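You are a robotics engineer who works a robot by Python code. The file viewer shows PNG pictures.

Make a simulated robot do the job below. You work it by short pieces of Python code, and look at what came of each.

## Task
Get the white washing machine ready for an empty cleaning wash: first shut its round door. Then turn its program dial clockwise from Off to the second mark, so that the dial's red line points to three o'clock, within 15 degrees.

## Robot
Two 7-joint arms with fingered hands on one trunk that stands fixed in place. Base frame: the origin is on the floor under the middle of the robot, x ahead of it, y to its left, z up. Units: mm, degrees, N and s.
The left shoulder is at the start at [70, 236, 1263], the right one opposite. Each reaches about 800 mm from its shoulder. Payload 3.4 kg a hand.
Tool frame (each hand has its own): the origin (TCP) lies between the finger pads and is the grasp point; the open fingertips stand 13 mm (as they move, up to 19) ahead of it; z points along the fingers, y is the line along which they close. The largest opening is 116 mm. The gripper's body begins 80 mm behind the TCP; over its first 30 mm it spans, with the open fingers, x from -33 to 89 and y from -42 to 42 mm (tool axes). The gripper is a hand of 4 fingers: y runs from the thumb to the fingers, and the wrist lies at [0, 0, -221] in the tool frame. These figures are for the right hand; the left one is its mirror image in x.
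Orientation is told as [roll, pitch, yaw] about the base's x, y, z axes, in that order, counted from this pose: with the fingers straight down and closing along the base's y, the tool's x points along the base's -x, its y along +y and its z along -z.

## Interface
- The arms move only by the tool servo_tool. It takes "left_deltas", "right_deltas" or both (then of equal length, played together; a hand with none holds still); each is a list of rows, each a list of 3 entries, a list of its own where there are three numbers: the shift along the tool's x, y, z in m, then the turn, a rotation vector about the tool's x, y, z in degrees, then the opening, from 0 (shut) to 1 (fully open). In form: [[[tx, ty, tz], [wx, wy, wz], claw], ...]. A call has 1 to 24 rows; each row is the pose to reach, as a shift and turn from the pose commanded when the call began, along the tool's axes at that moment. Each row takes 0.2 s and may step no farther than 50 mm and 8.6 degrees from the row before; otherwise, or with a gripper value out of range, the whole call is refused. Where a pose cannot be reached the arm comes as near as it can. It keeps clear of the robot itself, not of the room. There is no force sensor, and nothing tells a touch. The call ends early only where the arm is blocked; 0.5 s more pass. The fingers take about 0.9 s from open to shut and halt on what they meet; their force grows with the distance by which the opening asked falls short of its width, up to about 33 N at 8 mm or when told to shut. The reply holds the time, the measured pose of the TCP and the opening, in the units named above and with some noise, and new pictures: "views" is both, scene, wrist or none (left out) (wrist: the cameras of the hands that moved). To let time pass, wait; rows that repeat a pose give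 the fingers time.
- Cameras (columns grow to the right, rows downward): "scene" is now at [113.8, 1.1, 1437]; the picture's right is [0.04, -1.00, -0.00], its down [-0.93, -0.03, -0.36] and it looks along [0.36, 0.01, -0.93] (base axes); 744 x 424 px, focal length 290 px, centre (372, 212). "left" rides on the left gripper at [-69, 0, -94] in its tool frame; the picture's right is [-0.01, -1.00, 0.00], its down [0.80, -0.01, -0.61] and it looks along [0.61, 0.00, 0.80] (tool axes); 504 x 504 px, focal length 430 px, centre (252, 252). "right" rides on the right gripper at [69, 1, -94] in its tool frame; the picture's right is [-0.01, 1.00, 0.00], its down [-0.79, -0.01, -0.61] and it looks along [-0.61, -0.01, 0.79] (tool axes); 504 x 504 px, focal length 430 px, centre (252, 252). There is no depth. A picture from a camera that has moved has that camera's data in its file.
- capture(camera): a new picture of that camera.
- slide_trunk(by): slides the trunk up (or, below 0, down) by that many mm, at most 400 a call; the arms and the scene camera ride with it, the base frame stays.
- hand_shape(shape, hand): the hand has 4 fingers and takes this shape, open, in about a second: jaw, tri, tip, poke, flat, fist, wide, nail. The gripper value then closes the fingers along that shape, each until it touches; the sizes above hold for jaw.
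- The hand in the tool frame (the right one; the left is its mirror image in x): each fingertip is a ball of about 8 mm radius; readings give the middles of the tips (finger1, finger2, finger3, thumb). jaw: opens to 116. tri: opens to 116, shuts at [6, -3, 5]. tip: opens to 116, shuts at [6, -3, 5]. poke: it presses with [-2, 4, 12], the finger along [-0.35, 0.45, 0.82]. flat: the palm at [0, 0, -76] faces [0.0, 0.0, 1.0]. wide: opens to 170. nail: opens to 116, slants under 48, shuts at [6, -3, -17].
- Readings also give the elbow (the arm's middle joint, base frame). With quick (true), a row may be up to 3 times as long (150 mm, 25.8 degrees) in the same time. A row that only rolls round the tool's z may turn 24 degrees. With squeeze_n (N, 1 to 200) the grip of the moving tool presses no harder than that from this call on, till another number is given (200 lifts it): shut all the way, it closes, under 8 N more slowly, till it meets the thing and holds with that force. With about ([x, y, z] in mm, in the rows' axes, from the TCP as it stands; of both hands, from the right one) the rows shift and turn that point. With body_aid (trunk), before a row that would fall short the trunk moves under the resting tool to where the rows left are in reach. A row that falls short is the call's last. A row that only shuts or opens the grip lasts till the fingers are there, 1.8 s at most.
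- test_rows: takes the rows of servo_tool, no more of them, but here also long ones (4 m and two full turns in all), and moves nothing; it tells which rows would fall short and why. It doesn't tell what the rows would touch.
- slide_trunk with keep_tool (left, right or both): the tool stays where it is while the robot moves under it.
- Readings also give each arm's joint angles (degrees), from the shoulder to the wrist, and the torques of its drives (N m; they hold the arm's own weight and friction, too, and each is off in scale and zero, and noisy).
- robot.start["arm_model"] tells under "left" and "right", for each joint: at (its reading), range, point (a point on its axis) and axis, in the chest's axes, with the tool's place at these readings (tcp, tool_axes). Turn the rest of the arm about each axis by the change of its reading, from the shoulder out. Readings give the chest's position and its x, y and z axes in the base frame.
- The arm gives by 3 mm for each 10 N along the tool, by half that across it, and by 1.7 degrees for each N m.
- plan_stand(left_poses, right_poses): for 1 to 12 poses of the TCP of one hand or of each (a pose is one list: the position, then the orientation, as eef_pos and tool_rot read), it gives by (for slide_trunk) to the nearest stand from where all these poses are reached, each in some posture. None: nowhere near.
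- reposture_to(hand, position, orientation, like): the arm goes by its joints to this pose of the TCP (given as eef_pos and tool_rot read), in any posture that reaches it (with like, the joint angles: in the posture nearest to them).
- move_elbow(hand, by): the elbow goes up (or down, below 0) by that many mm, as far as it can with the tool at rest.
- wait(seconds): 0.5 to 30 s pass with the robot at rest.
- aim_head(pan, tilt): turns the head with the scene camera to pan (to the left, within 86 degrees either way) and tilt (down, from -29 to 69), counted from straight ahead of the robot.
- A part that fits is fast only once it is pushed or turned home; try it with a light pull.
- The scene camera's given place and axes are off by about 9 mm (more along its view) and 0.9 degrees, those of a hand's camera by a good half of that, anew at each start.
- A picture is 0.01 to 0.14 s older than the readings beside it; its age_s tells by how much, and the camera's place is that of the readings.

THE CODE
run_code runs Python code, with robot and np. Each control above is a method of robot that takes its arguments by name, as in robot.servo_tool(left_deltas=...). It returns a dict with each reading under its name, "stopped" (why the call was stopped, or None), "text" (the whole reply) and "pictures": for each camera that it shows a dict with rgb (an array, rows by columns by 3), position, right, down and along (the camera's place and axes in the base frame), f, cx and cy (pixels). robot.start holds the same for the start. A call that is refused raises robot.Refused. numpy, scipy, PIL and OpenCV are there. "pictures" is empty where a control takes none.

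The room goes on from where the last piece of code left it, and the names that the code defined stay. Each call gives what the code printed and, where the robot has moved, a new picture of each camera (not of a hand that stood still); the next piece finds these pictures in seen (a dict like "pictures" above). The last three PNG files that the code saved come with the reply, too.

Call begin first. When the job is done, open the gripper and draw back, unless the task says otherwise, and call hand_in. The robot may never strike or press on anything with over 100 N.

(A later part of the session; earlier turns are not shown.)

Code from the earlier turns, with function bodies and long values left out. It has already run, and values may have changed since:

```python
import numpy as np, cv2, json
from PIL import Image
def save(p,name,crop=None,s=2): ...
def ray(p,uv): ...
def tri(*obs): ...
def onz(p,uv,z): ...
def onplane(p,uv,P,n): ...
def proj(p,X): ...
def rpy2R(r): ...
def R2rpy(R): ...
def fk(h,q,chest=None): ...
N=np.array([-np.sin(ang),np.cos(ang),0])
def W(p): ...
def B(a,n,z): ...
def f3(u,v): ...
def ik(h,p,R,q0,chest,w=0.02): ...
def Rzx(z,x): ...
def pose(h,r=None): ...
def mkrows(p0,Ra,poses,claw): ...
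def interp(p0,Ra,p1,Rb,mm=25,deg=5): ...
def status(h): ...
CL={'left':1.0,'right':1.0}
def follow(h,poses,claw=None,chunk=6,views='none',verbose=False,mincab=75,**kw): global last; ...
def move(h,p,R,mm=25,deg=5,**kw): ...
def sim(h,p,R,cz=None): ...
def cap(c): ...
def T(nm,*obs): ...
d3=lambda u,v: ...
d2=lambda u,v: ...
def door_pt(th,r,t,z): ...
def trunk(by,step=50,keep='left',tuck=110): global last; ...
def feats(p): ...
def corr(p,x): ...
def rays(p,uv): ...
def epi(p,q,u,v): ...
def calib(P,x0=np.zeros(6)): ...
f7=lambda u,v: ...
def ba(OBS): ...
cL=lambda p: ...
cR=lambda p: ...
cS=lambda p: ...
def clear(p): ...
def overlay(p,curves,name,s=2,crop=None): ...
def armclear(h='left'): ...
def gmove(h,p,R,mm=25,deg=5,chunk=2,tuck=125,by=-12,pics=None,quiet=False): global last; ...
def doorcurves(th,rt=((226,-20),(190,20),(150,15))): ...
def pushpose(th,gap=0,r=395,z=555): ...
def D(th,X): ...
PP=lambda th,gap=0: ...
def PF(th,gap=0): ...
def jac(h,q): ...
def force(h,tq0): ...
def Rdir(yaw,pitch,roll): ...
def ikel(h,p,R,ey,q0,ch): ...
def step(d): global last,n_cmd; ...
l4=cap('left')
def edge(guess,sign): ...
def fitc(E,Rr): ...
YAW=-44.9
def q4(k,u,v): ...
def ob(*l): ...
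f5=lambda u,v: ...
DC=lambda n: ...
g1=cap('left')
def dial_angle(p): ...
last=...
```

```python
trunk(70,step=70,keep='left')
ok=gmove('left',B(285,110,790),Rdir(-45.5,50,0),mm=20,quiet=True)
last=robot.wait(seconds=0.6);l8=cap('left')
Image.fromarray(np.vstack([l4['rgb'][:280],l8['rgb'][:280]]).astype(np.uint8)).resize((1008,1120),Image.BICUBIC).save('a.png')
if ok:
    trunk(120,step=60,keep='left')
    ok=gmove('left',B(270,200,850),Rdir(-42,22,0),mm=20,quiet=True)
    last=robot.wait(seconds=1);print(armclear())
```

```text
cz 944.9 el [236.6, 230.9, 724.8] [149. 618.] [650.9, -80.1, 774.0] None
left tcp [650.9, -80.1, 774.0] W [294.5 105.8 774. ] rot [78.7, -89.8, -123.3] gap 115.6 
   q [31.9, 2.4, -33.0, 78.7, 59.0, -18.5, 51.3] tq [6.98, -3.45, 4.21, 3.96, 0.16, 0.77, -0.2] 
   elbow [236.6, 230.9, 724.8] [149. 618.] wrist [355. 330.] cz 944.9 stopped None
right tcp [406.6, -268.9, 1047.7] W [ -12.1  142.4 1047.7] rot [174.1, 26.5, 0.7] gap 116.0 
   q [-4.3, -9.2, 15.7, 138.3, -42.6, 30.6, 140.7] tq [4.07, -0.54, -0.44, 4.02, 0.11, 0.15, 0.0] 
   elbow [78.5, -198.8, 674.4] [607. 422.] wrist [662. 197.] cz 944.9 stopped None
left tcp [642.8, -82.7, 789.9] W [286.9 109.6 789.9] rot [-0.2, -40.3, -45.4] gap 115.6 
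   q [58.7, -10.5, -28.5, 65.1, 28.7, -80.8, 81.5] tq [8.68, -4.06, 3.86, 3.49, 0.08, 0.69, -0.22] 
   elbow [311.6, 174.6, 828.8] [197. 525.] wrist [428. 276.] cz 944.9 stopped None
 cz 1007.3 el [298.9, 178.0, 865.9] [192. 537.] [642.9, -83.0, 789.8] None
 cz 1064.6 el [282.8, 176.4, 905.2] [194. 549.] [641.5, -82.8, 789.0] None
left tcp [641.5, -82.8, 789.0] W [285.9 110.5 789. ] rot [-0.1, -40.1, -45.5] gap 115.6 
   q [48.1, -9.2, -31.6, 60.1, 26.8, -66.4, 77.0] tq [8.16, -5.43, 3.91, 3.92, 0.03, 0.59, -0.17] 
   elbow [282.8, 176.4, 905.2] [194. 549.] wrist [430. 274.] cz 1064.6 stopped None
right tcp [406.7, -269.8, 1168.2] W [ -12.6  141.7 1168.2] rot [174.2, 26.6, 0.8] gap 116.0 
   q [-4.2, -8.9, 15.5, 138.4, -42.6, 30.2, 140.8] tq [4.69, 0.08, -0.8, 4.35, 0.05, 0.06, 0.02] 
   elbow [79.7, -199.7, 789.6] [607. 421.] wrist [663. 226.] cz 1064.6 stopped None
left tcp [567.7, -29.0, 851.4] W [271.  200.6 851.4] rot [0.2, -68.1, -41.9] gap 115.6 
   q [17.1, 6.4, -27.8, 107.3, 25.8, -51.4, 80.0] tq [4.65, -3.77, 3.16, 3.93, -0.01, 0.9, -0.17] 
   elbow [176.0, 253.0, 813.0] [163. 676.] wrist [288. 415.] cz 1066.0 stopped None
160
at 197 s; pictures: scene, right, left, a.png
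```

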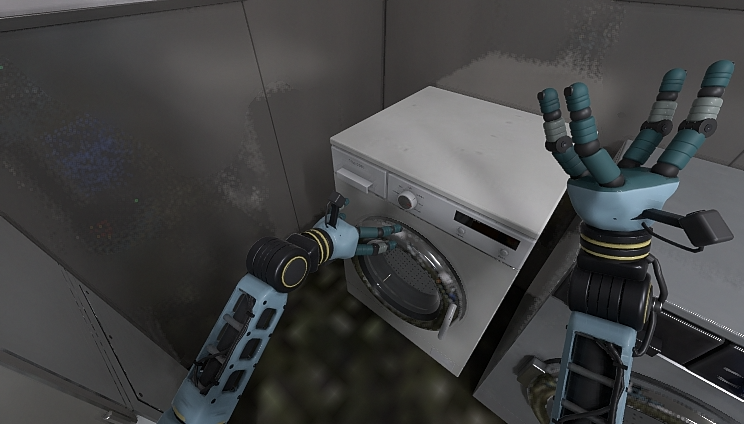

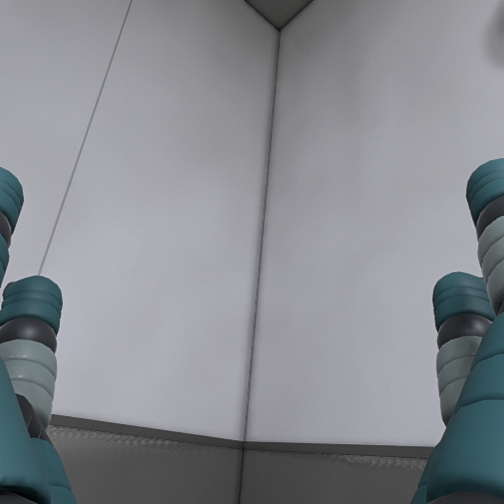

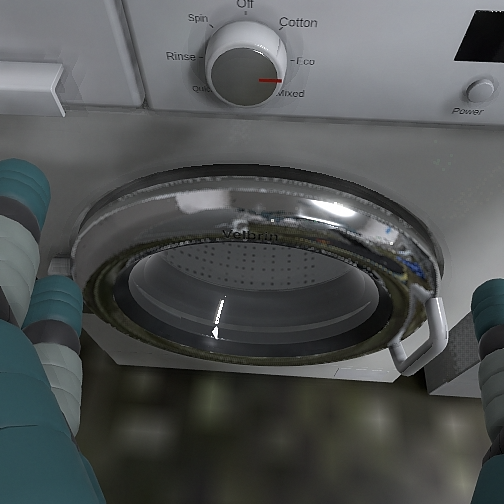

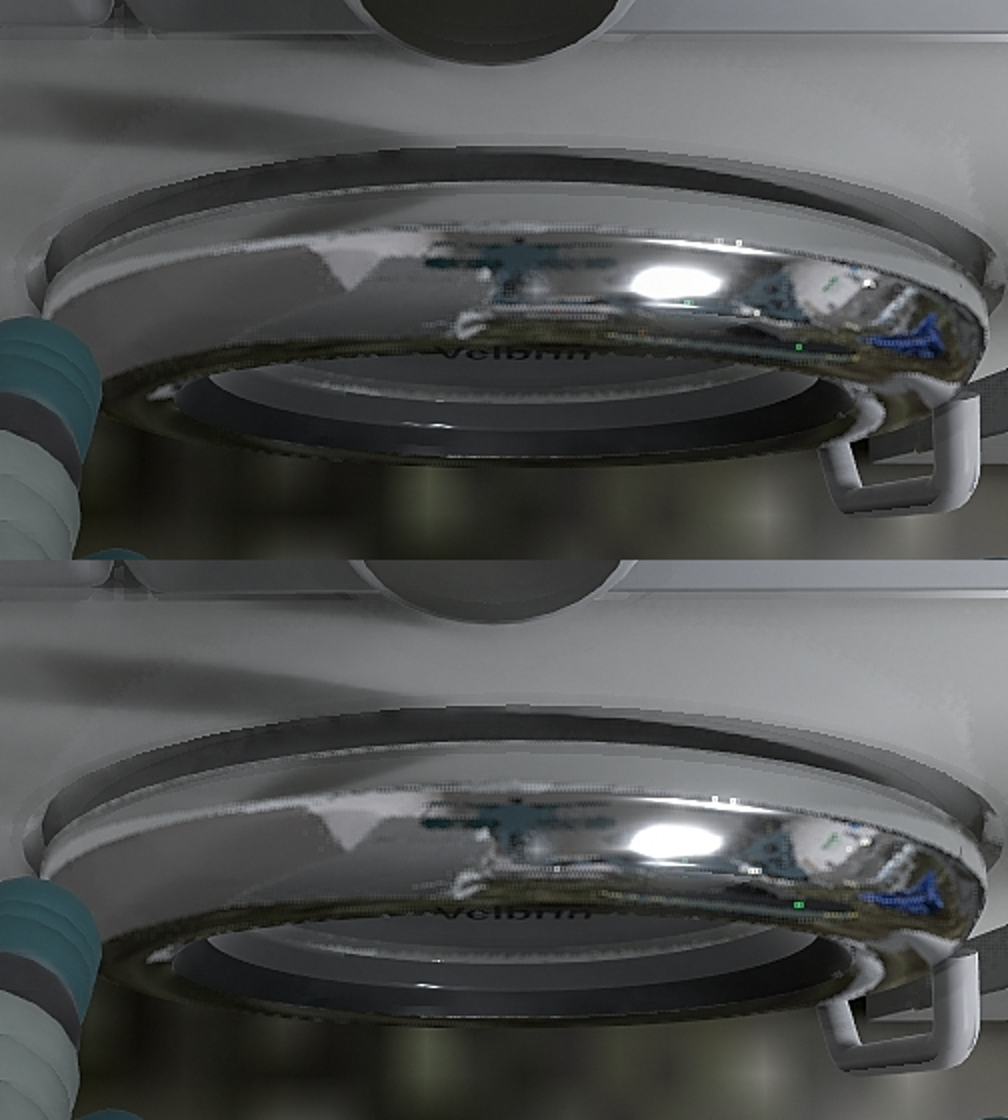

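Request:
hand_in()

```text
Handed in.
```

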